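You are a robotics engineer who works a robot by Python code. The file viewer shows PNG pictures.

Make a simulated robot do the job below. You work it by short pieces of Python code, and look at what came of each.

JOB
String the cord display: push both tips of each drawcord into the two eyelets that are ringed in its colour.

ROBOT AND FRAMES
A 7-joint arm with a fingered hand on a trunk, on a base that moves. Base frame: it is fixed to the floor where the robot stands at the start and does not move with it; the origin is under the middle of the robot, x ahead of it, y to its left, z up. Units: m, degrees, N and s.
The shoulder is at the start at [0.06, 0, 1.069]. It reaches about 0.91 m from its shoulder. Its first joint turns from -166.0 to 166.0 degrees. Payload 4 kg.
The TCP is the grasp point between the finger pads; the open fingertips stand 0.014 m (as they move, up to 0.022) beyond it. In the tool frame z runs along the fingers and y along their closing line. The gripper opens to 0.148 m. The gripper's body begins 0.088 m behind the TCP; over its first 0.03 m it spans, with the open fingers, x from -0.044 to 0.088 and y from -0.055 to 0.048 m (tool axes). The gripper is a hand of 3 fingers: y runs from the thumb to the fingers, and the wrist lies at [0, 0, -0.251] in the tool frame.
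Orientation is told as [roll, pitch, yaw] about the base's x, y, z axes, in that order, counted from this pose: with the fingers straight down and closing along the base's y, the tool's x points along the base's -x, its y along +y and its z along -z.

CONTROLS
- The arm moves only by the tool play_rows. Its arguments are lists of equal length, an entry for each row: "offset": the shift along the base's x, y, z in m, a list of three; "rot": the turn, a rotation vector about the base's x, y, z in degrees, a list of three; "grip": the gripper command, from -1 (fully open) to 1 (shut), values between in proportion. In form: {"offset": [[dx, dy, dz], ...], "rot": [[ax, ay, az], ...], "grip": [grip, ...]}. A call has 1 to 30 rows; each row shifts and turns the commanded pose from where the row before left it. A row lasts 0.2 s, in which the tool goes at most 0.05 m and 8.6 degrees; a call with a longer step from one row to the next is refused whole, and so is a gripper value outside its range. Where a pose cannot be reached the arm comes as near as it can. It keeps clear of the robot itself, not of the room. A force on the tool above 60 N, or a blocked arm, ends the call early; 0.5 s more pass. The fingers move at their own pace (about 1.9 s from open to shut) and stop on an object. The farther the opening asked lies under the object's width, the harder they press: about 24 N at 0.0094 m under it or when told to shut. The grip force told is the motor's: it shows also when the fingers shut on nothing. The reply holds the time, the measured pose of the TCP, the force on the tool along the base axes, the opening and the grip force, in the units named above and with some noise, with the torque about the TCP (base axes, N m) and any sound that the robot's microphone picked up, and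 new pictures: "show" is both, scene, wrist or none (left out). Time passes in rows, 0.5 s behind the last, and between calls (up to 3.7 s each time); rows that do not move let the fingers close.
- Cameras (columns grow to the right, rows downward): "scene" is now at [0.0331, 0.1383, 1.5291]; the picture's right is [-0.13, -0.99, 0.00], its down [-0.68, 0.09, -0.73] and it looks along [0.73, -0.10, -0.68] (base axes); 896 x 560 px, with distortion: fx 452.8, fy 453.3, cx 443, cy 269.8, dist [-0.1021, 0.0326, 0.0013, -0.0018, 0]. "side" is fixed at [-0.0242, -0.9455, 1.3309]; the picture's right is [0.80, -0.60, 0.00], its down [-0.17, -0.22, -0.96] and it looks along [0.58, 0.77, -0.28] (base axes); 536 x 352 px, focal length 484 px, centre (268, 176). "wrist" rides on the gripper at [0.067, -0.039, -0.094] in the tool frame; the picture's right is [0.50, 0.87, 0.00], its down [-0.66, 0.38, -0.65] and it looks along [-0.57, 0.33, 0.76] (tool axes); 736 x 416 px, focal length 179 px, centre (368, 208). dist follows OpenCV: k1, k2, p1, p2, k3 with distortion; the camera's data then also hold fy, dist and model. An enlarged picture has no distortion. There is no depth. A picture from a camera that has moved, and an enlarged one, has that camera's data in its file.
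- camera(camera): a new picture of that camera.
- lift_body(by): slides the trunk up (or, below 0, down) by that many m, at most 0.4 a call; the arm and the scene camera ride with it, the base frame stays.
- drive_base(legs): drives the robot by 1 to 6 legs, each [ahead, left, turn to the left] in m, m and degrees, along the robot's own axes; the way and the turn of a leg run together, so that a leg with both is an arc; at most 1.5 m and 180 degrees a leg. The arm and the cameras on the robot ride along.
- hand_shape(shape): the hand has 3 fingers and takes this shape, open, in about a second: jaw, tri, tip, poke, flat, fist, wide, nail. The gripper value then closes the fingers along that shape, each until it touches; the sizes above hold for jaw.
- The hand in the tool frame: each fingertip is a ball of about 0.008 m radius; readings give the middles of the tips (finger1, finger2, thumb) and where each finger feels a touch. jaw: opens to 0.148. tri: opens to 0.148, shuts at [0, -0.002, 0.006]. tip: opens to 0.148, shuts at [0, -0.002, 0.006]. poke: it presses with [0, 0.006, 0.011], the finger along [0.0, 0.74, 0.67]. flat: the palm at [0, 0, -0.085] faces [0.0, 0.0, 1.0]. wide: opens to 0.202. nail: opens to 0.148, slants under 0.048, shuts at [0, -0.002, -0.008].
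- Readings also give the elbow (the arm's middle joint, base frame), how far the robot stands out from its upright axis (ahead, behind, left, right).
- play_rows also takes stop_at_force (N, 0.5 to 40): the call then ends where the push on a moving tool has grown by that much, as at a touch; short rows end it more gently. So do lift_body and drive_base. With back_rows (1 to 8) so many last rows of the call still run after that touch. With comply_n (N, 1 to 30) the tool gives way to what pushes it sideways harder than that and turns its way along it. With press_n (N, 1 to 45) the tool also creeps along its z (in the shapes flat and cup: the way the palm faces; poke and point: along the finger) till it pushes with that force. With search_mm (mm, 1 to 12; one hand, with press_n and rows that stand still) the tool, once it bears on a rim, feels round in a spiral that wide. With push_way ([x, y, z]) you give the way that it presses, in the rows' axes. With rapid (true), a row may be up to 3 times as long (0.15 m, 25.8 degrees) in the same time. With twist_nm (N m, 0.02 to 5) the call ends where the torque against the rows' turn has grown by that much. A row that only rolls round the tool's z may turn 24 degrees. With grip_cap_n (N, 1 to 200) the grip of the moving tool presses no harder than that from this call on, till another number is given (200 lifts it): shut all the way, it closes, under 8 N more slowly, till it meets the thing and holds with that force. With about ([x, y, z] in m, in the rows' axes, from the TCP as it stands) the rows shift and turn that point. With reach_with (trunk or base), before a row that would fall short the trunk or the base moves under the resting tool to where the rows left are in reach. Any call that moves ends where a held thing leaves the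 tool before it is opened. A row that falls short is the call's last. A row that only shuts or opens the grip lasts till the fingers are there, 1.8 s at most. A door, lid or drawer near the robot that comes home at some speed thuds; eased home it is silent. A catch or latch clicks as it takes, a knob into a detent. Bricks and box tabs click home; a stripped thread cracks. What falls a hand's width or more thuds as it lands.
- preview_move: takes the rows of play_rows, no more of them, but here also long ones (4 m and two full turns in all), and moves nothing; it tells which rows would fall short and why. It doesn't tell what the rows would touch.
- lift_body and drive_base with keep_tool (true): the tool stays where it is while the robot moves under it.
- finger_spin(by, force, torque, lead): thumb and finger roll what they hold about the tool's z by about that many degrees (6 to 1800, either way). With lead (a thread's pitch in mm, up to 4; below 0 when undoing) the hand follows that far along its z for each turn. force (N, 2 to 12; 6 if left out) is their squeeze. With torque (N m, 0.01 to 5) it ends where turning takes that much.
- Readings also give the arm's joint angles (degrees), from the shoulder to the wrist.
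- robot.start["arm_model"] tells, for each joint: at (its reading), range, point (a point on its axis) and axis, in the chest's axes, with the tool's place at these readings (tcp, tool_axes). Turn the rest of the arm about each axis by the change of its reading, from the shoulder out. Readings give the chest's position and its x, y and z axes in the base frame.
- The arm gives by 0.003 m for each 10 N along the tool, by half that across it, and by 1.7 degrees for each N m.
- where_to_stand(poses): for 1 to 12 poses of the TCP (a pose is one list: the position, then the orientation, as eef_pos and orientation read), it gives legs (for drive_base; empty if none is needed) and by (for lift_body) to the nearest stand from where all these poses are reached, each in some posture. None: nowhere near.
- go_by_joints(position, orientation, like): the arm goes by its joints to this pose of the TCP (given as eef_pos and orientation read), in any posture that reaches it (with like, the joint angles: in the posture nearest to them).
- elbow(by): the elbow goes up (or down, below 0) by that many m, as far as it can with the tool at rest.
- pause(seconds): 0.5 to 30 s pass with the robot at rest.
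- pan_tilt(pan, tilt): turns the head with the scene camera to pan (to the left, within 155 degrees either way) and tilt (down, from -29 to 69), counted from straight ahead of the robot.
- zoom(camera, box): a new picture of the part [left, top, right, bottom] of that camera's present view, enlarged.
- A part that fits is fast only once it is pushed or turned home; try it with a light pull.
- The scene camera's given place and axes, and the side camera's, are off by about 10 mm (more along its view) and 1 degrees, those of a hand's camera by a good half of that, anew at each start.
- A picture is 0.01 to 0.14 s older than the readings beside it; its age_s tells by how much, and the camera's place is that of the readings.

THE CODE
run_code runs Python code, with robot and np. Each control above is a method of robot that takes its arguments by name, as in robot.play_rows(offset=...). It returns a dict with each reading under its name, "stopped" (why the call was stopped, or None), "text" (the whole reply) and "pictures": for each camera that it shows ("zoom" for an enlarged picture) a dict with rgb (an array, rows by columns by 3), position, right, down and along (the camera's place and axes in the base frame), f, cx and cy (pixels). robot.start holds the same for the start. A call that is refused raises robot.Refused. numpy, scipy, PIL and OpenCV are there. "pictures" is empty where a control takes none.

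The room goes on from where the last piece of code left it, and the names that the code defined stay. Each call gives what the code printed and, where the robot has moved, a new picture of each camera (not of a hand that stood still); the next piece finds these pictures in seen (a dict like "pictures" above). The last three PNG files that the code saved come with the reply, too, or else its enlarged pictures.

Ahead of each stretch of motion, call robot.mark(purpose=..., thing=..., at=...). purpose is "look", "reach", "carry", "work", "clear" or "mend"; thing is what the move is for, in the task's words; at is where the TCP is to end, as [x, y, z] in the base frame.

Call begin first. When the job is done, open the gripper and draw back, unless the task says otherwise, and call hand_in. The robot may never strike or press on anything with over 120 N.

Request:
begin()

```text
The code runs in /workdir/runs/start0.
t: 0.0
eef_pos: [0.2881, -0.1909, 1.1771]
orientation: [0.0, 0.1, -0.1]
wrist_force: [-0.7, -0.7, 0.6]
torque: [0.01, 0.0, 0.0]
grip_width: 0.1477
grip_force: 0.0
shape: jaw
fingertips: [[0.0713, 0.0418, 0.0067], [-0.0713, 0.0413, 0.0062], [-0.0004, -0.0819, 0.0056]]
joint angles: [21.4, -11.4, -15.1, 103.6, -2.9, 87.4, -126.1]
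elbow: [0.0306, 0.0044, 1.4071]
trunk travel left (down, up): [-0.504, 0.086]
robot x, y, heading: [0.0015, 0.0008, 0.3]
stands out: [0.371, 0.285, 0.326, 0.281]
chest position: [0.0003, 0.0006, 1.0698]
chest axes: [[1.0, 0.0, 0.0], [0.0, 1.0, 0.0], [0.0, 0.0, 1.0]]
head pan, tilt: [-7.7, 42.9]
at 0 s; pictures: scene, wrist, side
```

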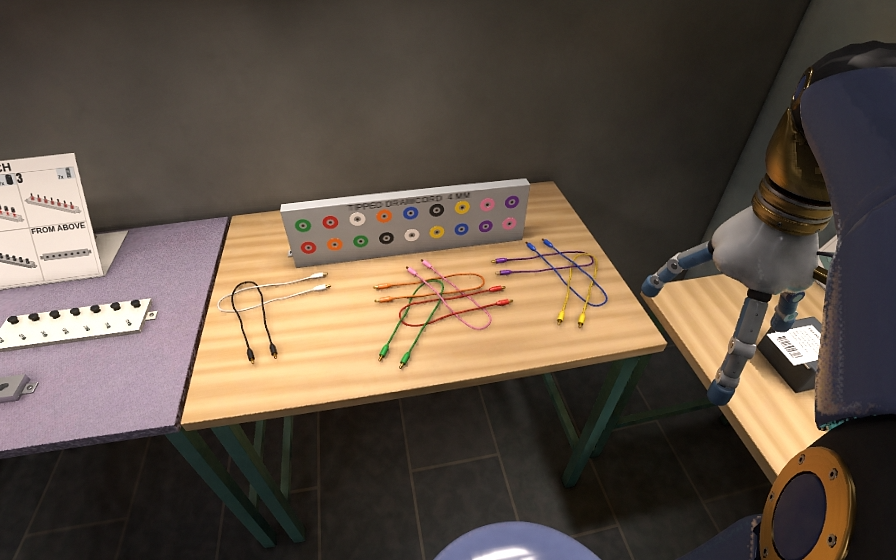

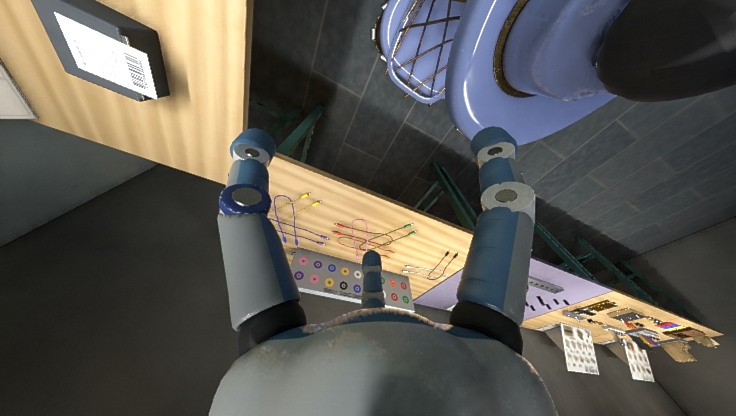

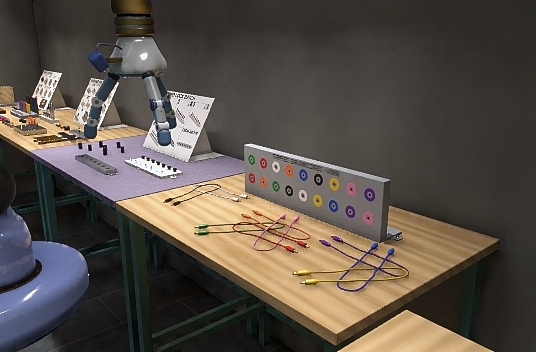

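```python
print(robot.start.keys())
for k,v in robot.start.items():
    if k not in('pictures',): print(k, v)
for k,v in robot.start['pictures'].items():
    print(k,{a:b for a,b in v.items() if a!='rgb'})
from PIL import Image
r=robot.zoom(camera='scene',box=[270,160,550,290])
print(r['text'])
z=r['pictures']['zoom']; print({a:b for a,b in z.items() if a!='rgb'}, z['rgb'].shape)
Image.fromarray(z['rgb']).save('z1.png')
r=robot.zoom(camera='scene',box=[360,240,530,380]); z2=r['pictures']['zoom']
Image.fromarray(z2['rgb']).save('z2.png')
r=robot.zoom(camera='side',box=[150,130,430,310]); z3=r['pictures']['zoom']
Image.fromarray(z3['rgb']).save('z3.png')
```

```text
dict_keys(['stopped', 'text', 't', 'eef_pos', 'orientation', 'wrist_force', 'torque', 'grip_width', 'grip_force', 'shape', 'fingertips', 'joint angles', 'elbow', 'trunk travel left (down, up)', 'robot x, y, heading', 'stands out', 'chest position', 'chest axes', 'head pan, tilt', 'pictures', 'arm_model'])
stopped None
text t: 0.0
eef_pos: [0.2881, -0.1909, 1.1771]
orientation: [0.0, 0.1, -0.1]
wrist_force: [-0.7, -0.7, 0.6]
torque: [0.01, 0.0, 0.0]
grip_width: 0.1477
grip_force: 0.0
shape: jaw
fingertips: [[0.0713, 0.0418, 0.0067], [-0.0713, 0.0413, 0.0062], [-0.0004, -0.0819, 0.0056]]
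joint angles: [21.4, -11.4, -15.1, 103.6, -2.9, 87.4, -126.1]
elbow: [0.0306, 0.0044, 1.4071]
trunk travel left (down, up): [-0.504, 0.086]
robot x, y, heading: [0.0015, 0.0008, 0.3]
stands out: [0.371, 0.285, 0.326, 0.281]
chest position: [0.0003, 0.0006, 1.0698]
chest axes: [[1.0, 0.0, 0.0], [0.0, 1.0, 0.0], [0.0, 0.0, 1.0]]
head pan, tilt: [-7.7, 42.9]
t 0.0
eef_pos [0.2881, -0.1909, 1.1771]
orientation [0.0, 0.1, -0.1]
wrist_force [-0.7, -0.7, 0.6]
torque [0.01, 0.0, 0.0]
grip_width 0.1477
grip_force 0.0
shape jaw
fingertips [[0.0713, 0.0418, 0.0067], [-0.0713, 0.0413, 0.0062], [-0.0004, -0.0819, 0.0056]]
joint angles [21.4, -11.4, -15.1, 103.6, -2.9, 87.4, -126.1]
elbow [0.0306, 0.0044, 1.4071]
trunk travel left (down, up) [-0.504, 0.086]
robot x, y, heading [0.0015, 0.0008, 0.3]
stands out [0.371, 0.285, 0.326, 0.281]
chest position [0.0003, 0.0006, 1.0698]
chest axes [[1.0, 0.0, 0.0], [0.0, 1.0, 0.0], [0.0, 0.0, 1.0]]
head pan, tilt [-7.7, 42.9]
arm_model {'at': [21.42, -11.38, -15.1, 103.63, -2.94, 87.37, -126.1], 'range': [[-164.0, 164.0], [-84.0, 118.0], [-147.0, 147.0], [2.0, 147.0], [-164.0, 164.0], [-115.0, 115.0], [-172.0, 172.0]], 'point': [[0.06, 0.0, -0.1617], [0.06, 0.0, 0.0002], [0.0415, 0.0072, 0.0992], [0.0269, 0.0027, 0.3371], [0.1107, -0.0607, 0.3688], [0.2882, -0.1901, 0.3587], [0.2882, -0.1901, 0.2887]], 'axis': [[0.0, 0.0, -1.0], [0.3652, 0.9309, 0.0], [-0.1837, 0.072, 0.9803], [0.5903, 0.8055, 0.0514], [0.8071, -0.5886, -0.046], [0.5892, 0.808, 0.0001], [0.0, 0.0001, -1.0]], 'slides': [False, False, False, False, False, False, False], 'tcp': [0.2882, -0.1901, 0.108], 'tool_axes': [[-1.0, 0.0, 0.0], [0.0, 1.0, 0.0001], [0.0, 0.0001, -1.0]]}
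scene {'position': array([0.0331, 0.1383, 1.5291]), 'right': array([-0.1348, -0.9909,  0.    ]), 'down': array([-0.675 ,  0.0918, -0.7321]), 'along': array([ 0.7254, -0.0987, -0.6812]), 'f': 452.8, 'cx': 443.0, 'cy': 269.8, 'fy': 453.3, 'dist': array([-0.1021,  0.0326,  0.0013, -0.0018,  0.    ]), 'model': 'radial', 'age_s': 0.029}
wrist {'position': array([ 0.2211, -0.2283,  1.2705]), 'right': array([-4.988e-01,  8.667e-01, -6.000e-04]), 'down': array([0.6553, 0.3776, 0.6542]), 'along': array([ 0.5671,  0.326 , -0.7564]), 'f': 179.4, 'cx': 368.0, 'cy': 208.0, 'age_s': 0.038}
side {'position': array([-0.0242, -0.9455,  1.3309]), 'right': array([ 0.797, -0.604,  0.   ]), 'down': array([-0.1665, -0.2197, -0.9613]), 'along': array([ 0.5806,  0.7661, -0.2757]), 'f': 483.6, 'cx': 268.0, 'cy': 176.0, 'age_s': 0.031}
3.15 times; it has an f, cx and cy of its own
{'position': array([0.0331, 0.1383, 1.5291]), 'right': array([-0.1348, -0.9909,  0.    ]), 'down': array([-0.675 ,  0.0918, -0.7321]), 'along': array([ 0.7254, -0.0987, -0.6812]), 'f': 1424.7, 'cx': 554.5, 'cy': 425.7, 'age_s': 0.029} (563, 896, 3)
at 0 s; pictures: z1.png, z2.png, z3.png
```

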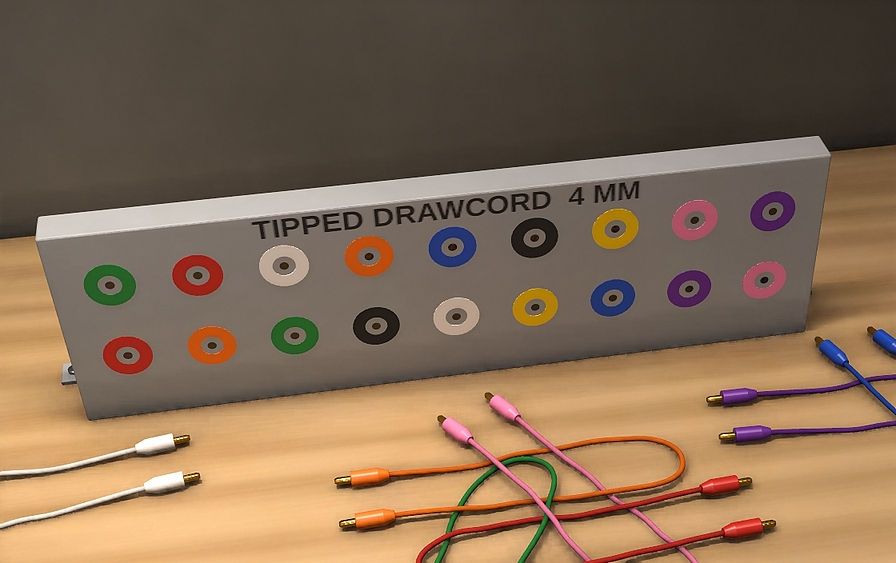

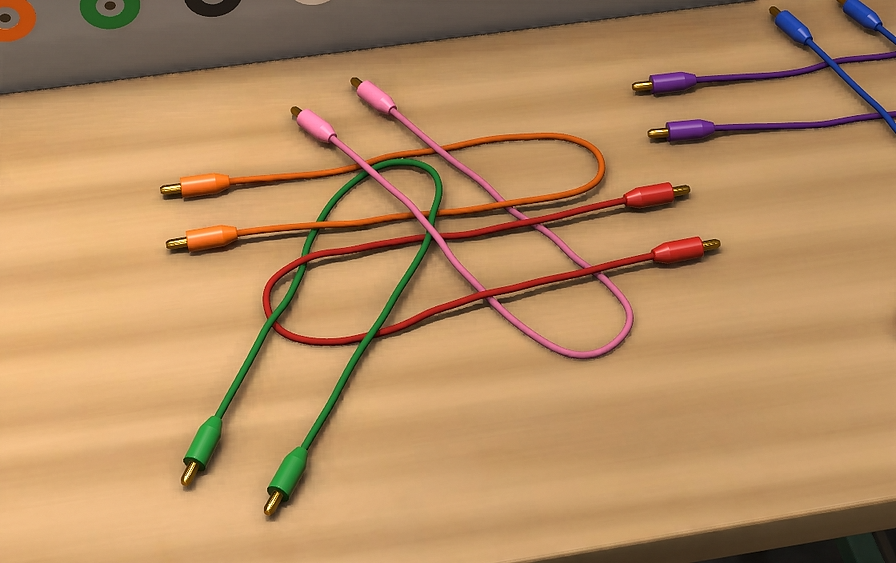

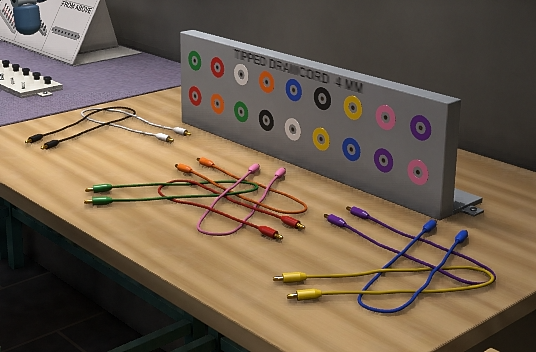

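```python
import cv2, pickle
from scipy.spatial.transform import Rotation as Rot
from scipy.optimize import least_squares
np.set_printoptions(precision=4,suppress=True,linewidth=160)
def zoom(cam,box,name=None):
    z=robot.zoom(camera=cam,box=list(box))['pictures']['zoom']
    if name: Image.fromarray(z['rgb']).save(name)
    return z
def ray(p,u,v):
    if 'dist' in p and p.get('dist') is not None:
        K=np.array([[p['f'],0,p['cx']],[0,p.get('fy',p['f']),p['cy']],[0,0,1]])
        x,y=cv2.undistortPoints(np.array([[[u,v]]],float),K,np.array(p['dist']))[0,0]
    else:
        x,y=(u-p['cx'])/p['f'],(v-p['cy'])/p['f']
    d=x*np.array(p['right'])+y*np.array(p['down'])+np.array(p['along'])
    return np.array(p['position']),d/np.linalg.norm(d)
def proj(p,X):
    X=np.atleast_2d(X)-p['position']
    c=np.stack([X@p['right'],X@p['down'],X@p['along']],1)
    if 'dist' in p and p.get('dist') is not None:
        K=np.array([[p['f'],0,p['cx']],[0,p.get('fy',p['f']),p['cy']],[0,0,1]])
        return cv2.projectPoints(c,np.zeros(3),np.zeros(3),K,np.array(p['dist']))[0][:,0]
    return np.stack([p['cx']+p['f']*c[:,0]/c[:,2],p['cy']+p['f']*c[:,1]/c[:,2]],1)
def tri(rs):
    A=np.zeros((3,3));b=np.zeros(3)
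    for o,d in rs:
        M=np.eye(3)-np.outer(d,d);A+=M;b+=M@o
    X=np.linalg.solve(A,b)
    return X,[np.linalg.norm(np.cross(X-o,d)) for o,d in rs]
def onz(p,u,v,z):
    o,d=ray(p,u,v);return o+d*(z-o[2])/d[2]
z1=z
up1=[(109.5,285.5),(198,275),(284,265.5),(369,256.5),(452.5,247),(534.5,237.5),(615.5,229),(695,220),(772.5,211)]
lo1=[(128,355.5),(212,345),(295,335.5),(376,326),(456,316.5),(535,307),(612.5,298),(689,289),(764.5,280)]
up3=[(194.5,61),(217,67.5),(241,74.5),(266.5,82),(293.5,90),(322,98.5),(353,107.5),(385.5,117.5),(420.5,128)]
lo3=[(195.5,95.5),(217.5,103.5),(241,111.5),(266,120),(292.5,129),(320.5,139),(351,149),(383,160),(417.5,172)]
for a,b in zip(up1+lo1,up3+lo3):
    print(tri([ray(z1,*a),ray(z3,*b)]))
za=zoom('scene',[200,250,350,380],'za.png')
zb=zoom('scene',[480,225,630,340],'zb.png')
zc=zoom('scene',[355,245,445,305],'zc.png')
```

```text
(array([0.8715, 0.3376, 0.9295]), [np.float64(0.010577933770364676), np.float64(0.010577933770364778)])
(array([0.8753, 0.2767, 0.9297]), [np.float64(0.010570937794629465), np.float64(0.010570937794629774)])
(array([0.8797, 0.2166, 0.9292]), [np.float64(0.01090306417962029), np.float64(0.010903064179620212)])
(array([0.8839, 0.156 , 0.9285]), [np.float64(0.011309243007840367), np.float64(0.011309243007840183)])
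(array([0.8882, 0.0954, 0.9281]), [np.float64(0.01142226713667966), np.float64(0.011422267136679742)])
(array([0.8922, 0.0348, 0.9278]), [np.float64(0.011390441432384551), np.float64(0.01139044143238476)])
(array([ 0.8966, -0.0263,  0.9271]), [np.float64(0.01193427721625784), np.float64(0.011934277216258074)])
(array([ 0.9006, -0.0871,  0.9265]), [np.float64(0.011778674391477614), np.float64(0.011778674391477619)])
(array([ 0.9052, -0.1477,  0.9259]), [np.float64(0.011791820904059233), np.float64(0.011791820904059157)])
(array([0.8718, 0.3373, 0.8664]), [np.float64(0.011455044709935526), np.float64(0.011455044709935476)])
(array([0.8758, 0.2772, 0.8657]), [np.float64(0.010974046580743668), np.float64(0.010974046580744004)])
(array([0.8795, 0.2166, 0.8653]), [np.float64(0.011203977433468425), np.float64(0.011203977433468494)])
(array([0.8837, 0.1564, 0.8647]), [np.float64(0.011437473867691055), np.float64(0.011437473867691039)])
(array([0.8877, 0.0959, 0.8643]), [np.float64(0.011598190488819299), np.float64(0.011598190488819451)])
(array([0.8916, 0.0352, 0.8637]), [np.float64(0.01134480987804275), np.float64(0.011344809878042995)])
(array([ 0.8961, -0.0256,  0.8632]), [np.float64(0.011913678339881965), np.float64(0.01191367833988201)])
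(array([ 0.8999, -0.0865,  0.8628]), [np.float64(0.011993575850654652), np.float64(0.011993575850654742)])
(array([ 0.904 , -0.1476,  0.8622]), [np.float64(0.011980930071817174), np.float64(0.011980930071817228)])
at 0 s; pictures: za.png, zb.png, zc.png
```

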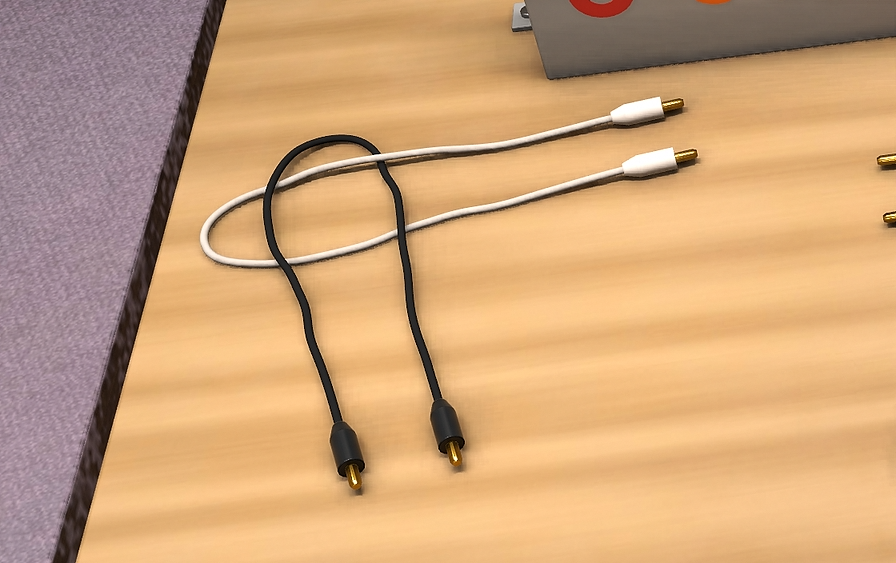

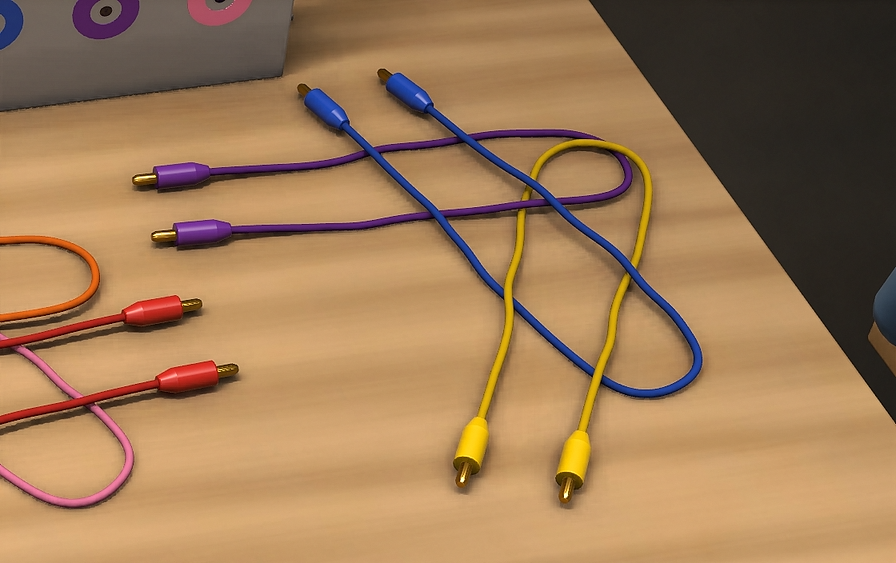

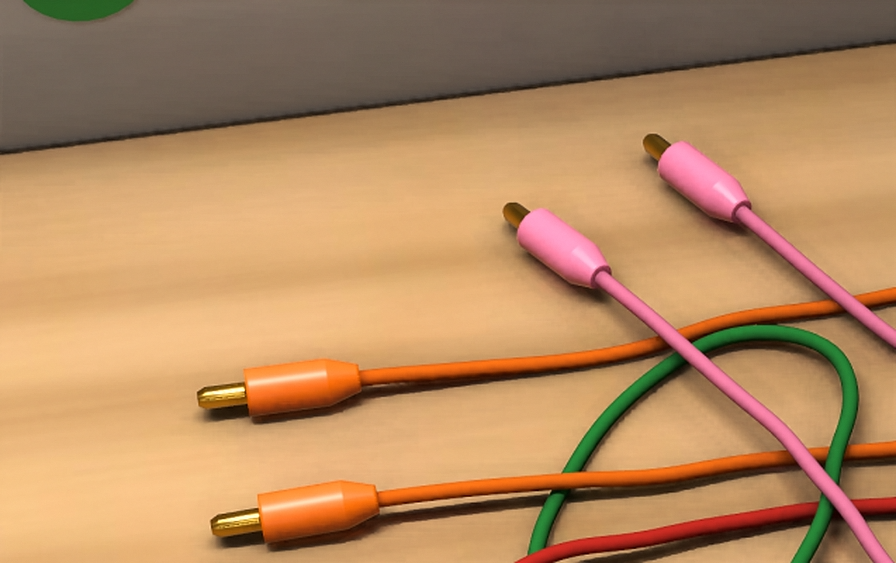

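```python
zh=zoom('scene',[620,150,896,420],'zh.png')
zs=zoom('side',[60,0,220,160],'zs.png')
zw=zoom('wrist',[200,100,560,416],'zw.png')
S0=robot.start['pictures']['scene']; D0=robot.start['pictures']['side']; W0=robot.start['pictures']['wrist']
for nm,a,b in [('FL',(182,424),(115,203)),('FR',(666,343),(335,335)),('BR',(553,181),(499,239))]:
    print(nm,tri([ray(S0,*a),ray(D0,*b)]))
print(tri([ray(z1,89,418),ray(z3,183,124)]),tri([ray(z1,805,330),ray(z3,438,219)]),tri([ray(z1,830,155),ray(z3,448,105)]),tri([ray(z1,36,238),ray(z3,180,32)]))
```

```text
FL (array([0.4733, 0.542 , 0.8103]), [np.float64(0.005228059170463677), np.float64(0.005228059170463683)])
FR (array([ 0.5381, -0.3999,  0.7983]), [np.float64(0.0072090960926021515), np.float64(0.007209096092602166)])
BR (array([ 1.1816, -0.363 ,  0.8009]), [np.float64(0.014659236059549413), np.float64(0.014659236059549358)])
(array([0.8743, 0.3791, 0.8043]), [np.float64(0.009264471321627646), np.float64(0.00926447132162775)]) (array([ 0.9055, -0.1873,  0.8059]), [np.float64(0.011620464177086107), np.float64(0.011620464177086127)]) (array([ 0.9103, -0.1882,  0.9677]), [np.float64(0.011315116291469324), np.float64(0.011315116291469595)]) (array([0.8689, 0.3765, 0.975 ]), [np.float64(0.010093706874906013), np.float64(0.010093706874905769)])
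at 0 s; pictures: zh.png, zs.png, zw.png
```

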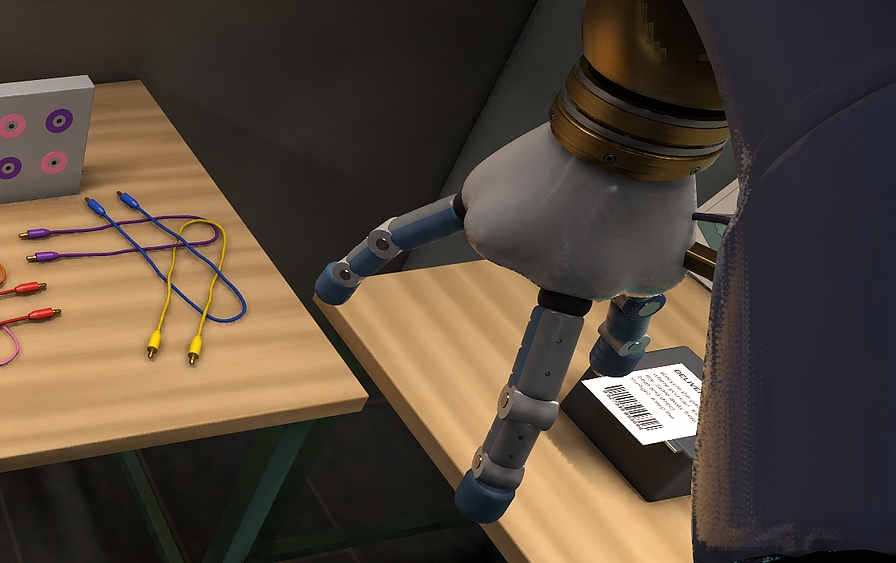

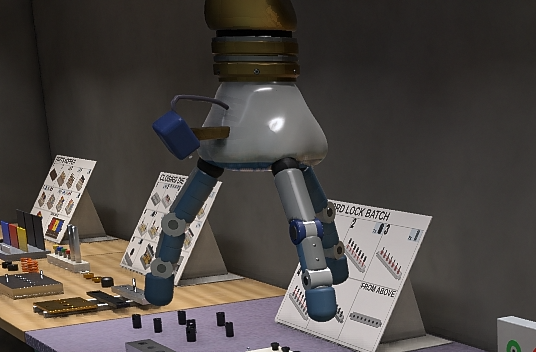

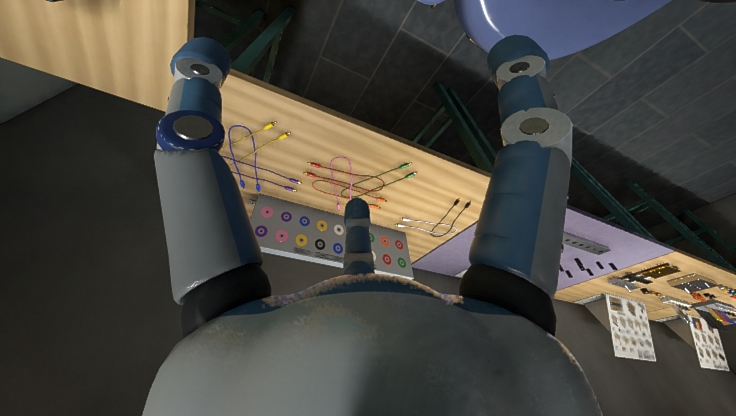

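```python
AM=robot.start['arm_model']
q0=np.array(AM['at']);PT=np.array(AM['point']);AX=np.array(AM['axis']);AX/=np.linalg.norm(AX,axis=1)[:,None]
QR=np.array(AM['range']);TCP0=np.array(AM['tcp']);R0=np.array(AM['tool_axes']).T
RD=np.diag([-1.,1,-1])
def ori2R(o): return Rot.from_euler('xyz',o,degrees=True).as_matrix()@RD
def R2ori(R): return Rot.from_matrix(R@RD.T).as_euler('xyz',degrees=True)
def rod(a,t):
    K=np.array([[0,-a[2],a[1]],[a[2],0,-a[0]],[-a[1],a[0],0]]);return np.eye(3)+np.sin(t)*K+(1-np.cos(t))*K@K
def fk(q,full=False):
    R=np.eye(3);t=np.zeros(3);pts=[];axs=[]
    for i in range(7):
        pts.append(R@PT[i]+t);axs.append(R@AX[i])
        Ri=rod(AX[i],np.radians(q[i]-q0[i]));t=t+R@(PT[i]-Ri@PT[i]);R=R@Ri
    if full: return R@TCP0+t,R@R0,np.array(pts),np.array(axs)
    return R@TCP0+t,R@R0
p,R,pts,axs=fk(np.zeros(7),True);print(p,R,pts,axs,sep='\n')
# plugs: pin tip, sleeve rear in zoom pictures
PL={'white':[(za,(684,103),(611,119)),(za,(697,154),(623,169))],
'black':[(za,(356,490),(339,424)),(za,(459,468),(438,401))],
'purple':[(zb,(132,181),(210,171)),(zb,(151,237),(232,229))],
'blue':[(zb,(299,86),(346,125)),(zb,(379,70),(431,109))],
'yellow':[(zb,(461,488),(482,421)),(zb,(565,503),(582,433))],
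'red':[(z2,(691,190),(625,200)),(z2,(720,243),(653,255))],
'orange':[(z2,(160,190),(230,182)),(z2,(166,245),(237,232))],
'pink':[(z2,(293,108),(334,138)),(z2,(352,79),(394,111))],
'green':[(z2,(186,488),(216,419)),(z2,(268,517),(303,449))]}
for zt in (0.80,):
  for c,l in PL.items():
    for p_,a,b in l:
        A=onz(p_,*a,zt+0.006);B=onz(p_,*b,zt+0.006);d=A-B
        print(c,A,B,'len %.4f yaw %.1f'%(np.linalg.norm(d),np.degrees(np.arctan2(d[1],d[0]))))
print(onz(S0,182,424,0.8),onz(S0,666,343,0.8),onz(z1,89,418,0.8),onz(z1,805,330,0.8))
zt_=zoom('side',[0,150,200,352],'zt.png')
```

```text
[ 0.0601 -0.      0.9108]
[[ 0. -1.  0.]
 [ 1.  0. -0.]
 [ 0.  0.  1.]]
[[ 0.06    0.     -0.1617]
 [ 0.06    0.      0.0002]
 [ 0.0601 -0.0001  0.1012]
 [ 0.0966 -0.0001  0.3368]
 [ 0.06   -0.      0.4403]
 [ 0.06   -0.      0.6601]
 [ 0.06   -0.      0.7301]]
[[ 0.      0.     -1.    ]
 [ 0.      1.      0.    ]
 [ 0.     -0.0001  1.    ]
 [-0.      1.      0.    ]
 [ 0.0001 -0.0001  1.    ]
 [ 0.      1.      0.    ]
 [ 0.     -0.      1.    ]]
white [0.8258 0.3018 0.806 ] [0.8183 0.3407 0.806 ] len 0.0396 yaw -79.0
white [0.7844 0.2929 0.806 ] [0.7783 0.3314 0.806 ] len 0.0390 yaw -80.9
black [0.5864 0.4363 0.806 ] [0.6257 0.4507 0.806 ] len 0.0418 yaw -159.9
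black [0.5925 0.3916 0.806 ] [0.6332 0.4067 0.806 ] len 0.0434 yaw -159.7
purple [ 0.8156 -0.0846  0.806 ] [ 0.8177 -0.1248  0.806 ] len 0.0403 yaw 93.0
purple [ 0.7746 -0.0851  0.806 ] [ 0.7748 -0.1253  0.806 ] len 0.0402 yaw 90.3
blue [ 0.8767 -0.1868  0.806 ] [ 0.8429 -0.2023  0.806 ] len 0.0372 yaw 24.6
blue [ 0.8839 -0.2322  0.806 ] [ 0.8493 -0.2494  0.806 ] len 0.0386 yaw 26.5
yellow [ 0.6023 -0.1831  0.806 ] [ 0.6383 -0.2047  0.806 ] len 0.0420 yaw 149.0
yellow [ 0.5883 -0.2245  0.806 ] [ 0.6255 -0.2462  0.806 ] len 0.0431 yaw 149.8
red [ 0.7262 -0.0992  0.806 ] [ 0.7234 -0.0607  0.806 ] len 0.0386 yaw -85.9
red [ 0.6841 -0.1053  0.806 ] [ 0.6803 -0.067   0.806 ] len 0.0385 yaw -84.3
orange [0.7665 0.1974 0.806 ] [0.7676 0.158  0.806 ] len 0.0394 yaw 91.6
orange [0.7235 0.1951 0.806 ] [0.728  0.1562 0.806 ] len 0.0392 yaw 96.7
pink [0.8247 0.1179 0.806 ] [0.7957 0.0963 0.806 ] len 0.0361 yaw 36.8
pink [0.8457 0.0808 0.806 ] [0.814 0.059 0.806] len 0.0384 yaw 34.5
green [0.5613 0.1896 0.806 ] [0.6009 0.1734 0.806 ] len 0.0428 yaw 157.8
green [0.5394 0.1515 0.806 ] [0.5767 0.1319 0.806 ] len 0.0422 yaw 152.2
[0.4735 0.5471 0.8   ] [ 0.5284 -0.3941  0.8   ] [0.8654 0.3801 0.8   ] [ 0.8949 -0.1837  0.8   ]
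at 0 s; pictures: zt.png
```

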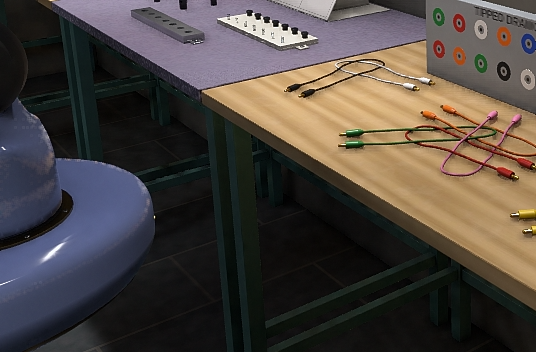

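```python
def toolR(yaw,th,top='thumb',pitch=0):
    a=np.array([np.cos(np.radians(yaw)),np.sin(np.radians(yaw)),0]);t=np.radians(th);Z=np.array([0,0,1.])
    z=a*np.sin(t)-Z*np.cos(t);u=a*np.cos(t)+Z*np.sin(t)
    y=-u;x=np.cross(y,z);R=np.stack([x,y,z],1)
    if top=='f1': R=R@rod(np.array([0,0,1.]),np.radians(-120))
    return R
print(toolR(0,60,'f1')@np.array([0.866,0.5,0]), toolR(0,60,'f1')@np.array([0.067,-0.039,-0.094]))
def ik(p,R,qi,iters=60,w=None):
    q=np.array(qi,float)
    for it in range(iters):
        pp,RR,pts,axs=fk(q,True)
        e=np.r_[p-pp,0.3*Rot.from_matrix(R@RR.T).as_rotvec()]
        if np.linalg.norm(e)<2e-4: return q,True
        J=np.vstack([np.cross(axs,pp-pts).T,0.3*axs.T])
        dq=J.T@np.linalg.solve(J@J.T+1e-4*np.eye(6),e)
        dq=np.degrees(dq);m=np.abs(dq).max()
        if m>20:dq*=20/m
        q=np.clip(q+dq,QR[:,0]+1,QR[:,1]-1)
    return q,False
rng=np.random.default_rng(0)
def iks(p,R,chest,n=14):
    out=[]
    for i in range(n):
        qi=np.array([rng.uniform(-50,50),rng.uniform(10,70),rng.uniform(-70,70),rng.uniform(30,110),rng.uniform(-150,150),rng.uniform(-100,100),rng.uniform(-160,160)])
        q,ok=ik(p-chest,R,qi,40)
        if ok: out.append(q)
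    return out
PG={}
for c,l in PL.items():
    for i,(p_,a,b) in enumerate(l):
        A=onz(p_,*a,0.806);B=onz(p_,*b,0.806);d=A-B
        PG[c+str(i)]=(B+0.25*d,np.degrees(np.arctan2(d[1],d[0])))
PG['L0']=(np.array([0.84,0.337,0.865]),4);PG['U4']=(np.array([0.855,0.096,0.93]),4);PG['L8']=(np.array([0.87,-0.148,0.865]),4)
import time;t0=time.time()
for chest in ([0.18,0.08,1.15],):
  for k in ['white0','black0','purple0','blue1','yellow1','red1','orange1','pink0','green0','L0','U4','L8']:
    p,yaw=PG[k]
    for top in('thumb','f1'):
        s=iks(p,toolR(yaw,57,top),np.array(chest),10)
        if s:
            mg=[np.min(np.minimum(q-QR[:,0],QR[:,1]-q)) for q in s];q=s[int(np.argmax(mg))]
            print(k,top,len(s),q.round(0),'margin %.0f'%max(mg),'wrist',(p-0.251*toolR(yaw,57)[:,2]).round(3))
        else: print(k,top,'none')
print(time.time()-t0)
```

```text
[ 0.5   -0.     0.866] [-0.0621  0.0673  0.0804]
white0 thumb none
white0 f1 none
black0 thumb none
black0 f1 none
purple0 thumb none
purple0 f1 none
blue1 thumb 6 [48. 86.  8. 47. 67. 52. 59.] margin 32 wrist [ 0.67  -0.339  0.943]
blue1 f1 8 [ 44.  86.   0.  47.  75.  55. -62.] margin 32 wrist [ 0.67  -0.339  0.943]
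yellow1 thumb none
yellow1 f1 none
red1 thumb 8 [-19.  68. -14. 102. -70.  47. -17.] margin 45 wrist [0.661 0.133 0.943]
red1 f1 6 [-11.  66.  -5. 102. 102. -54.  45.] margin 45 wrist [0.661 0.133 0.943]
orange1 thumb 8 [18. 75.  8. 76. 49. 67. 33.] margin 43 wrist [ 0.751 -0.043  0.943]
orange1 f1 9 [ 31.  79.  28.  76.  27.  59. -75.] margin 39 wrist [ 0.751 -0.043  0.943]
pink0 thumb 8 [ 10.  66.  -5. 105. 125.  55.  12.] margin 39 wrist [ 0.634 -0.024  0.943]
pink0 f1 8 [  28.   67.   16.  105.  120.   41. -121.] margin 42 wrist [ 0.634 -0.024  0.943]
green0 thumb 7 [ 6. 78. 13. 69.  9. 86. 21.] margin 29 wrist [0.786 0.098 0.943]
green0 f1 8 [  9.  79.  18.  69.   4.  86. -96.] margin 29 wrist [0.786 0.098 0.943]
L0 thumb 8 [  1.  72.  43.  99.  34. -60. 129.] margin 43 wrist [0.63  0.322 1.002]
L0 f1 7 [-18.  61.  17.  99.  39. -47.  30.] margin 48 wrist [0.63  0.322 1.002]
U4 thumb 4 [ 53.  83.  71. 116.  25. -52.  91.] margin 31 wrist [0.645 0.081 1.067]
U4 f1 8 [ 15.  47.  18. 116.   3. -38.  43.] margin 31 wrist [0.645 0.081 1.067]
L8 thumb 7 [   2.   71.  -38.   93.  -42.  -58. -131.] margin 41 wrist [ 0.66  -0.163  1.002]
L8 f1 5 [ 24.  62.  -8.  93. -49. -42.  89.] margin 54 wrist [ 0.66  -0.163  1.002]
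3.775078058242798
at 0 s; pictures: none, as the robot has not moved
```

```python
for u,v in[(650,303),(700,370),(775,470)]: print(onz(S0,u,v,0.8),onz(S0,u,v,0.75))
print(onz(D0,406,311,0.8),onz(D0,340,350,0.8),onz(D0,536,347,0.8))
for chest in ([0.2,-0.07,1.07],[0.2,-0.07,1.13]):
  for k in ['purple0','purple1','blue0','blue1','yellow0','yellow1','pink0','U4','L8']:
    p,yaw=PG[k]
    for top in('f1',):
        s=iks(p,toolR(yaw,57,top),np.array(chest),10)
        if s:
            mg=[np.min(np.minimum(q-QR[:,0],QR[:,1]-q)) for q in s];q=s[int(np.argmax(mg))]
            print(k,top,len(s),q.round(0),'margin %.0f'%max(mg),'wrist',(p-0.251*toolR(yaw,57)[:,2]).round(3))
        else: print(k,top,'none')
s0a=zoom('scene',[280,170,430,275],'a.png'); s0b=zoom('scene',[390,170,540,275],'b.png'); d0a=zoom('side',[240,140,395,245],'c.png')
```

```text
[ 0.6394 -0.4124  0.8   ] [ 0.681  -0.4502  0.75  ]
[ 0.455  -0.4308  0.8   ] [ 0.4839 -0.4698  0.75  ]
[ 0.2476 -0.4541  0.8   ] [ 0.2623 -0.4947  0.75  ]
[ 0.7189 -0.426   0.8   ] [ 0.5219 -0.4355  0.8   ] [ 0.8066 -0.6405  0.8   ]
purple0 f1 7 [ 40.  85.  43.  46.   6.  82. -58.] margin 33 wrist [ 0.828 -0.325  0.943]
purple1 f1 7 [ 47.  76.  39.  67.  12.  71. -63.] margin 42 wrist [ 0.776 -0.326  0.943]
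blue0 f1 9 [ 21.  56.  -9. 102. -66. -52.  88.] margin 45 wrist [ 0.66  -0.286  0.943]
blue1 f1 7 [ 44.  60.  15.  93. -88. -38.  92.] margin 54 wrist [ 0.67  -0.339  0.943]
yellow0 f1 8 [  27.   74.    6.   58.    2.  105. -111.] margin 10 wrist [ 0.81  -0.308  0.943]
yellow1 f1 8 [  26.   75.   -2.   55.    4.  107. -119.] margin 8 wrist [ 0.798 -0.347  0.943]
pink0 f1 7 [ 37.  70.  51. 119.  -5. -31.  -1.] margin 28 wrist [ 0.634 -0.024  0.943]
U4 f1 9 [ 29.  62.  68. 116.  42. -60. -12.] margin 31 wrist [0.645 0.081 1.067]
L8 f1 6 [-11.  48. -28. 115. -32. -45.  95.] margin 32 wrist [ 0.66  -0.163  1.002]
purple0 f1 9 [ 30.  90.  17.  36.  31.  86. -69.] margin 28 wrist [ 0.828 -0.325  0.943]
purple1 f1 7 [ 36.  80.  19.  61.  30.  74. -76.] margin 38 wrist [ 0.776 -0.326  0.943]
blue0 f1 7 [ 43.  67.  18.  97. -71. -35.  72.] margin 50 wrist [ 0.66  -0.286  0.943]
blue1 f1 8 [ 30.  68.  -4.  88. 105.  51. -91.] margin 50 wrist [ 0.67  -0.339  0.943]
yellow0 f1 8 [  29.   83.   13.   51.   -4.  103. -108.] margin 12 wrist [ 0.81  -0.308  0.943]
yellow1 f1 5 [  27.   84.   -0.   48.    3.  105. -118.] margin 10 wrist [ 0.798 -0.347  0.943]
pink0 f1 8 [  4.  62.  11. 114. -31. -48.  53.] margin 33 wrist [ 0.634 -0.024  0.943]
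U4 f1 9 [ 17.  57.  48. 114.  35. -54.   7.] margin 33 wrist [0.645 0.081 1.067]
L8 f1 9 [ 55.  72.  52. 112.   7. -36.  -4.] margin 35 wrist [ 0.66  -0.163  1.002]
at 0 s; pictures: a.png, b.png, c.png
```

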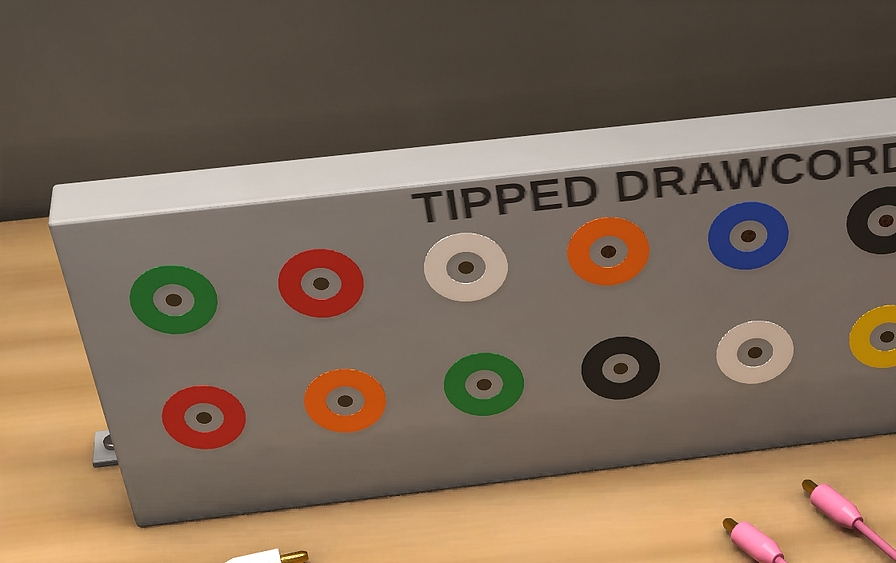

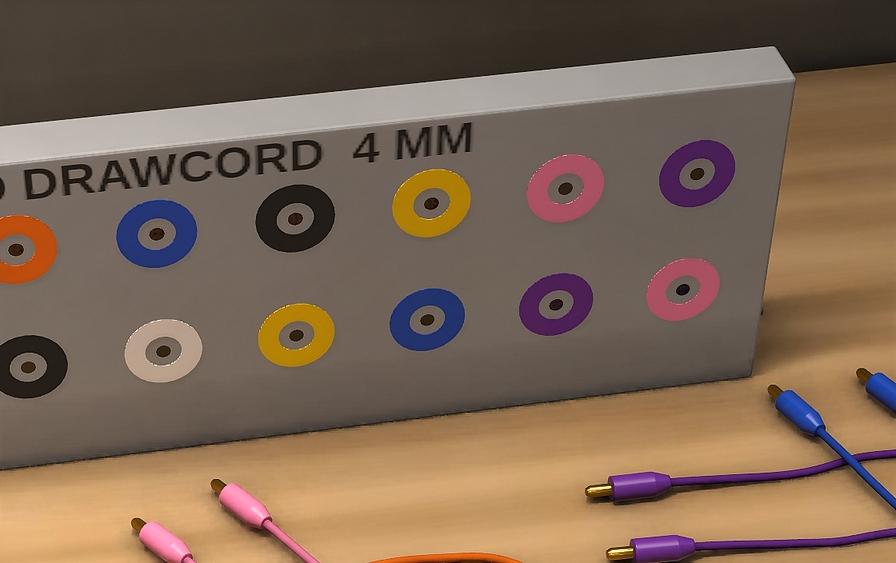

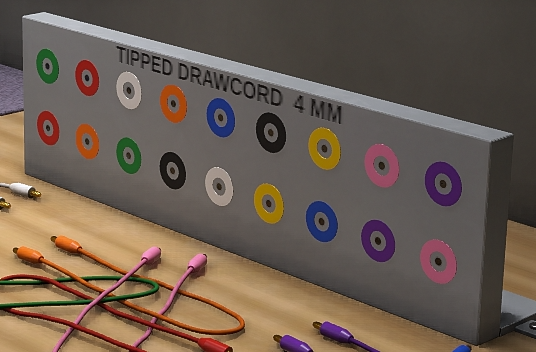

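```python
from scipy.ndimage import map_coordinates, gaussian_filter
# board params: centre(x,y,z) of lower col4, yaw, pitch along, row gap
BP=np.array([0.888,0.096,0.864,3.9,0.0606,0.064])
def bframe(B=None):
    B=BP if B is None else B;y=np.radians(B[3])
    return np.array([np.cos(y),np.sin(y),0]),np.array([np.sin(y),-np.cos(y),0]),np.array([0,0,1.])  # in, right, up
def eye(row,col,B=None):
    B=BP if B is None else B;n,r,u=bframe(B)
    return B[:3]+r*(col-4)*B[4]+u*B[5]*(row=='U')
EYES=[(r,c) for r in 'UL' for c in range(9)]
CAL={'scene':np.zeros(7),'side':np.zeros(7),'wrist':np.zeros(7)}
def cor(p,cam,C=None):
    c=(CAL if C is None else C)[cam];R=np.stack([p['right'],p['down'],p['along']],1)
    U,_,Vt=np.linalg.svd(R);R=U@Vt
    R2=R@Rot.from_rotvec(c[3:6]).as_matrix();q=dict(p)
    q.update(position=p['position']+R@c[:3],right=R2[:,0],down=R2[:,1],along=R2[:,2],f=p['f']*(1+c[6]))
    if 'fy' in p:q['fy']=p['fy']*(1+c[6])
    return q
def onplane(p,u,v,X0,n):
    o,d=ray(p,u,v);return o+d*((X0-o)@n)/(d@n)
def sample(p,X,img=None):
    uv=proj(p,X.reshape(-1,3));im=p['rgb'].astype(float) if img is None else img
    out=np.stack([map_coordinates(im[...,k],[uv[:,1]-0.5,uv[:,0]-0.5],order=1,cval=np.nan) for k in range(3)],-1)
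    return out.reshape(X.shape[:-1]+(3,))
RO,RI=0.0176,0.0083
def find_eye(p,X0,rng_=0.004,fitr=False):
    n,r,u=bframe();im=gaussian_filter(p['rgb'].astype(float),(0.6,0.6,0))
    if (X0-p['position'])@p['along']<0.02: return None
    c=np.zeros(2);ang=np.radians(np.arange(0,360,5));D=np.stack([np.cos(ang),np.sin(ang)],1);rad=np.array([RO,RI])
    for w in (rng_,0.002,0.0012):
        P=[];K=[]
        for k,R_ in enumerate(rad):
            ww=min(w,0.0035) if k else w
            rs=R_+np.arange(-ww,ww+1e-6,0.0001)
            q=c+D[:,None,:]*rs[None,:,None]
            I=sample(p,X0+q[...,:1]*r+q[...,1:]*u,im)
            g=np.linalg.norm(I[:,4:]-I[:,:-4],axis=-1);ok=~np.isnan(g).any(1);g=np.nan_to_num(g)
            j=g.argmax(1);m=g.max(1);ok&=(m>3)&(j>0)&(j<g.shape[1]-1)
            gg=np.clip(g-0.6*m[:,None],0,None)*(np.abs(np.arange(g.shape[1])[None]-j[:,None])<8)
            rr=(gg*rs[2:-2]).sum(1)/(gg.sum(1)+1e-9)
            P.append((c+D*rr[:,None])[ok]);K+=[k]*ok.sum()
        P=np.vstack(P);K=np.array(K,int)
        if len(P)<40: return None
        f=lambda x:(np.linalg.norm(P-x[:2],axis=1)-x[2:][K])*1000
        s=least_squares(lambda x:np.r_[f(x),(x[2:]-[RO,RI])*(300 if fitr else 4000)],np.r_[c,rad],loss='cauchy',f_scale=0.25,x_scale=1e-3);c=s.x[:2];rad=s.x[2:]
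    inl=(np.abs(f(s.x))<0.35).sum()
    X=X0+c[0]*r+c[1]*u
    return dict(X=X,uv=proj(p,X)[0],inl=inl,rad=rad,off=c)
OBS=[]
def addobs(p,cam,guess=None,mininl=70,rng_=0.004,verbose=True,tag=''):
    pc=cor(p,cam);n,_,_=bframe();got=[]
    for e in EYES:
        X0=eye(*e)
        if guess is not None: X0=onplane(pc,*guess(e),X0,n)
        if (X0-pc['position'])@pc['along']<0.02: continue
        uv=proj(pc,X0)[0];h,w=p['rgb'].shape[:2]
        if not(0<uv[0]<w and 0<uv[1]<h):continue
        d=find_eye(pc,X0,rng_)
        if d and d['inl']>=mininl: got.append((e,d))
    if verbose:print(cam,[(e[0]+str(e[1]),int(d['inl']),tuple((d['off']*1e3).round(1).tolist())) for e,d in got])
    if got: OBS.append(dict(cam=cam,p={k:v for k,v in p.items() if k!='rgb'},e=[e for e,d in got],uv=np.array([d['uv'] for e,d in got]),tag=tag))
    return got
def conv(pa,pb,uv):
    o,d=ray(pa,*uv);return proj(pb,pb['position']+d)[0]
g1=dict(zip(EYES,up1+lo1));g3=dict(zip(EYES,up3+lo3))
a=addobs(s0a,'scene',lambda e:conv(z1,s0a,g1[e]));print(np.mean([d['rad'] for e,d in a],0))
a=addobs(s0b,'scene',lambda e:conv(z1,s0b,g1[e]))
a=addobs(d0a,'side',lambda e:conv(z3,d0a,g3[e]));print(np.mean([d['rad'] for e,d in a],0))
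w0a=zoom('wrist',[285,235,420,320],'a.png')
```

```text
scene [('U0', 144, (0.4, -0.0)), ('U1', 144, (-0.1, -0.5)), ('U2', 143, (0.1, -0.4)), ('U3', 143, (0.1, -0.1)), ('U4', 144, (0.1, -0.3)), ('U5', 88, (0.2, -0.5)), ('L0', 144, (0.1, -0.1)), ('L1', 144, (0.1, -0.6)), ('L2', 144, (-0.0, -0.3)), ('L3', 144, (0.3, -0.2)), ('L4', 142, (0.4, -0.1)), ('L5', 85, (0.4, -0.2))]
[0.0178 0.0083]
scene [('U3', 97, (0.0, -0.1)), ('U4', 144, (0.1, -0.3)), ('U5', 144, (0.1, -0.6)), ('U6', 140, (-0.1, -0.1)), ('U7', 139, (-0.2, -0.2)), ('U8', 144, (0.3, -0.6)), ('L3', 125, (0.3, -0.2)), ('L4', 140, (0.4, -0.1)), ('L5', 142, (0.2, -0.3)), ('L6', 144, (0.3, -0.2)), ('L7', 142, (0.2, -0.1)), ('L8', 133, (-0.1, -0.1))]
side [('U0', 111, (0.6, 0.6)), ('U1', 115, (0.9, 0.2)), ('U2', 104, (0.4, 0.1)), ('U3', 108, (0.3, -0.2)), ('U4', 132, (0.2, -0.2)), ('U5', 141, (0.6, -0.1)), ('U6', 117, (-0.4, -0.4)), ('U7', 114, (-0.1, 0.1)), ('U8', 136, (0.2, 0.1)), ('L0', 125, (-1.2, -1.2)), ('L1', 117, (-0.3, -0.4)), ('L2', 117, (0.2, -0.4)), ('L3', 128, (0.5, -0.4)), ('L4', 113, (0.4, -0.5)), ('L5', 122, (1.1, 0.3)), ('L6', 128, (0.5, -0.5)), ('L7', 134, (0.8, -0.4)), ('L8', 109, (0.4, -0.2))]
[0.0176 0.0082]
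at 0 s; pictures: a.png
```

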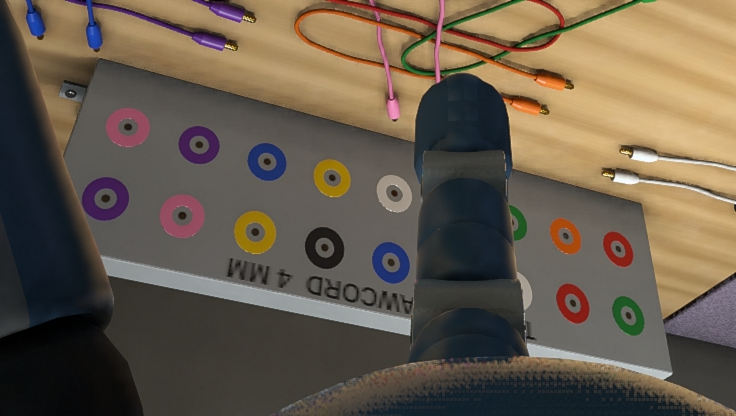

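```python
gw={('L',8):(128,127),('L',7):(199,144),('L',6):(267,162),('L',5):(332,178),('L',4):(394,193),('L',1):(565,236),('L',0):(618,249),('U',8):(105,199),('U',7):(182,216),('U',6):(255,232),('U',5):(324,247),('U',4):(391,262),('U',1):(573,303),('U',0):(628,315)}
a=addobs(w0a,'wrist',lambda e:gw.get(e,(-500,-500)))
robot.mark(purpose='reach',thing='blue drawcord tip',at=[0.48,-0.26,1.177])
r=robot.drive_base(legs=[[0.19,-0.07,0]]);print(r['text']);ST=r
```

```text
wrist [('U0', 128, (-0.5, 0.5)), ('U1', 131, (0.1, 0.3)), ('U4', 142, (-0.2, 0.4)), ('U5', 144, (-0.8, 0.4)), ('U6', 144, (-0.3, 0.1)), ('U7', 134, (-0.3, -0.1)), ('U8', 144, (-0.4, -0.5)), ('L0', 121, (-0.3, -0.0)), ('L1', 114, (-0.9, -0.2)), ('L4', 119, (-0.4, 0.3)), ('L5', 135, (-0.3, -0.0)), ('L6', 144, (-0.1, -0.3)), ('L7', 143, (-0.4, 0.6)), ('L8', 133, (-0.2, 0.2))]
t: 2.1
eef_pos: [0.4778, -0.2588, 1.1775]
orientation: [0.0, 0.0, 0.6]
wrist_force: [0.1, 1.2, -0.5]
torque: [0.01, 0.0, -0.02]
grip_width: 0.1477
grip_force: 0.1
shape: jaw
fingertips: [[0.0713, 0.0418, 0.0067], [-0.0713, 0.0413, 0.0062], [-0.0004, -0.0819, 0.0056]]
joint angles: [21.4, -11.4, -15.1, 103.6, -2.9, 87.4, -126.1]
elbow: [0.2155, -0.067, 1.4073]
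trunk travel left (down, up): [-0.504, 0.086]
robot x, y, heading: [0.1919, -0.0672, 0.8]
stands out: [0.371, 0.345, 0.326, 0.318]
chest position: [0.1879, -0.0701, 1.0685]
chest axes: [[1.0, 0.0099, -0.0001], [-0.0099, 1.0, 0.0001], [0.0001, -0.0001, 1.0]]
head pan, tilt: [-7.7, 42.9]
at 2 s; pictures: scene, wrist, side
```

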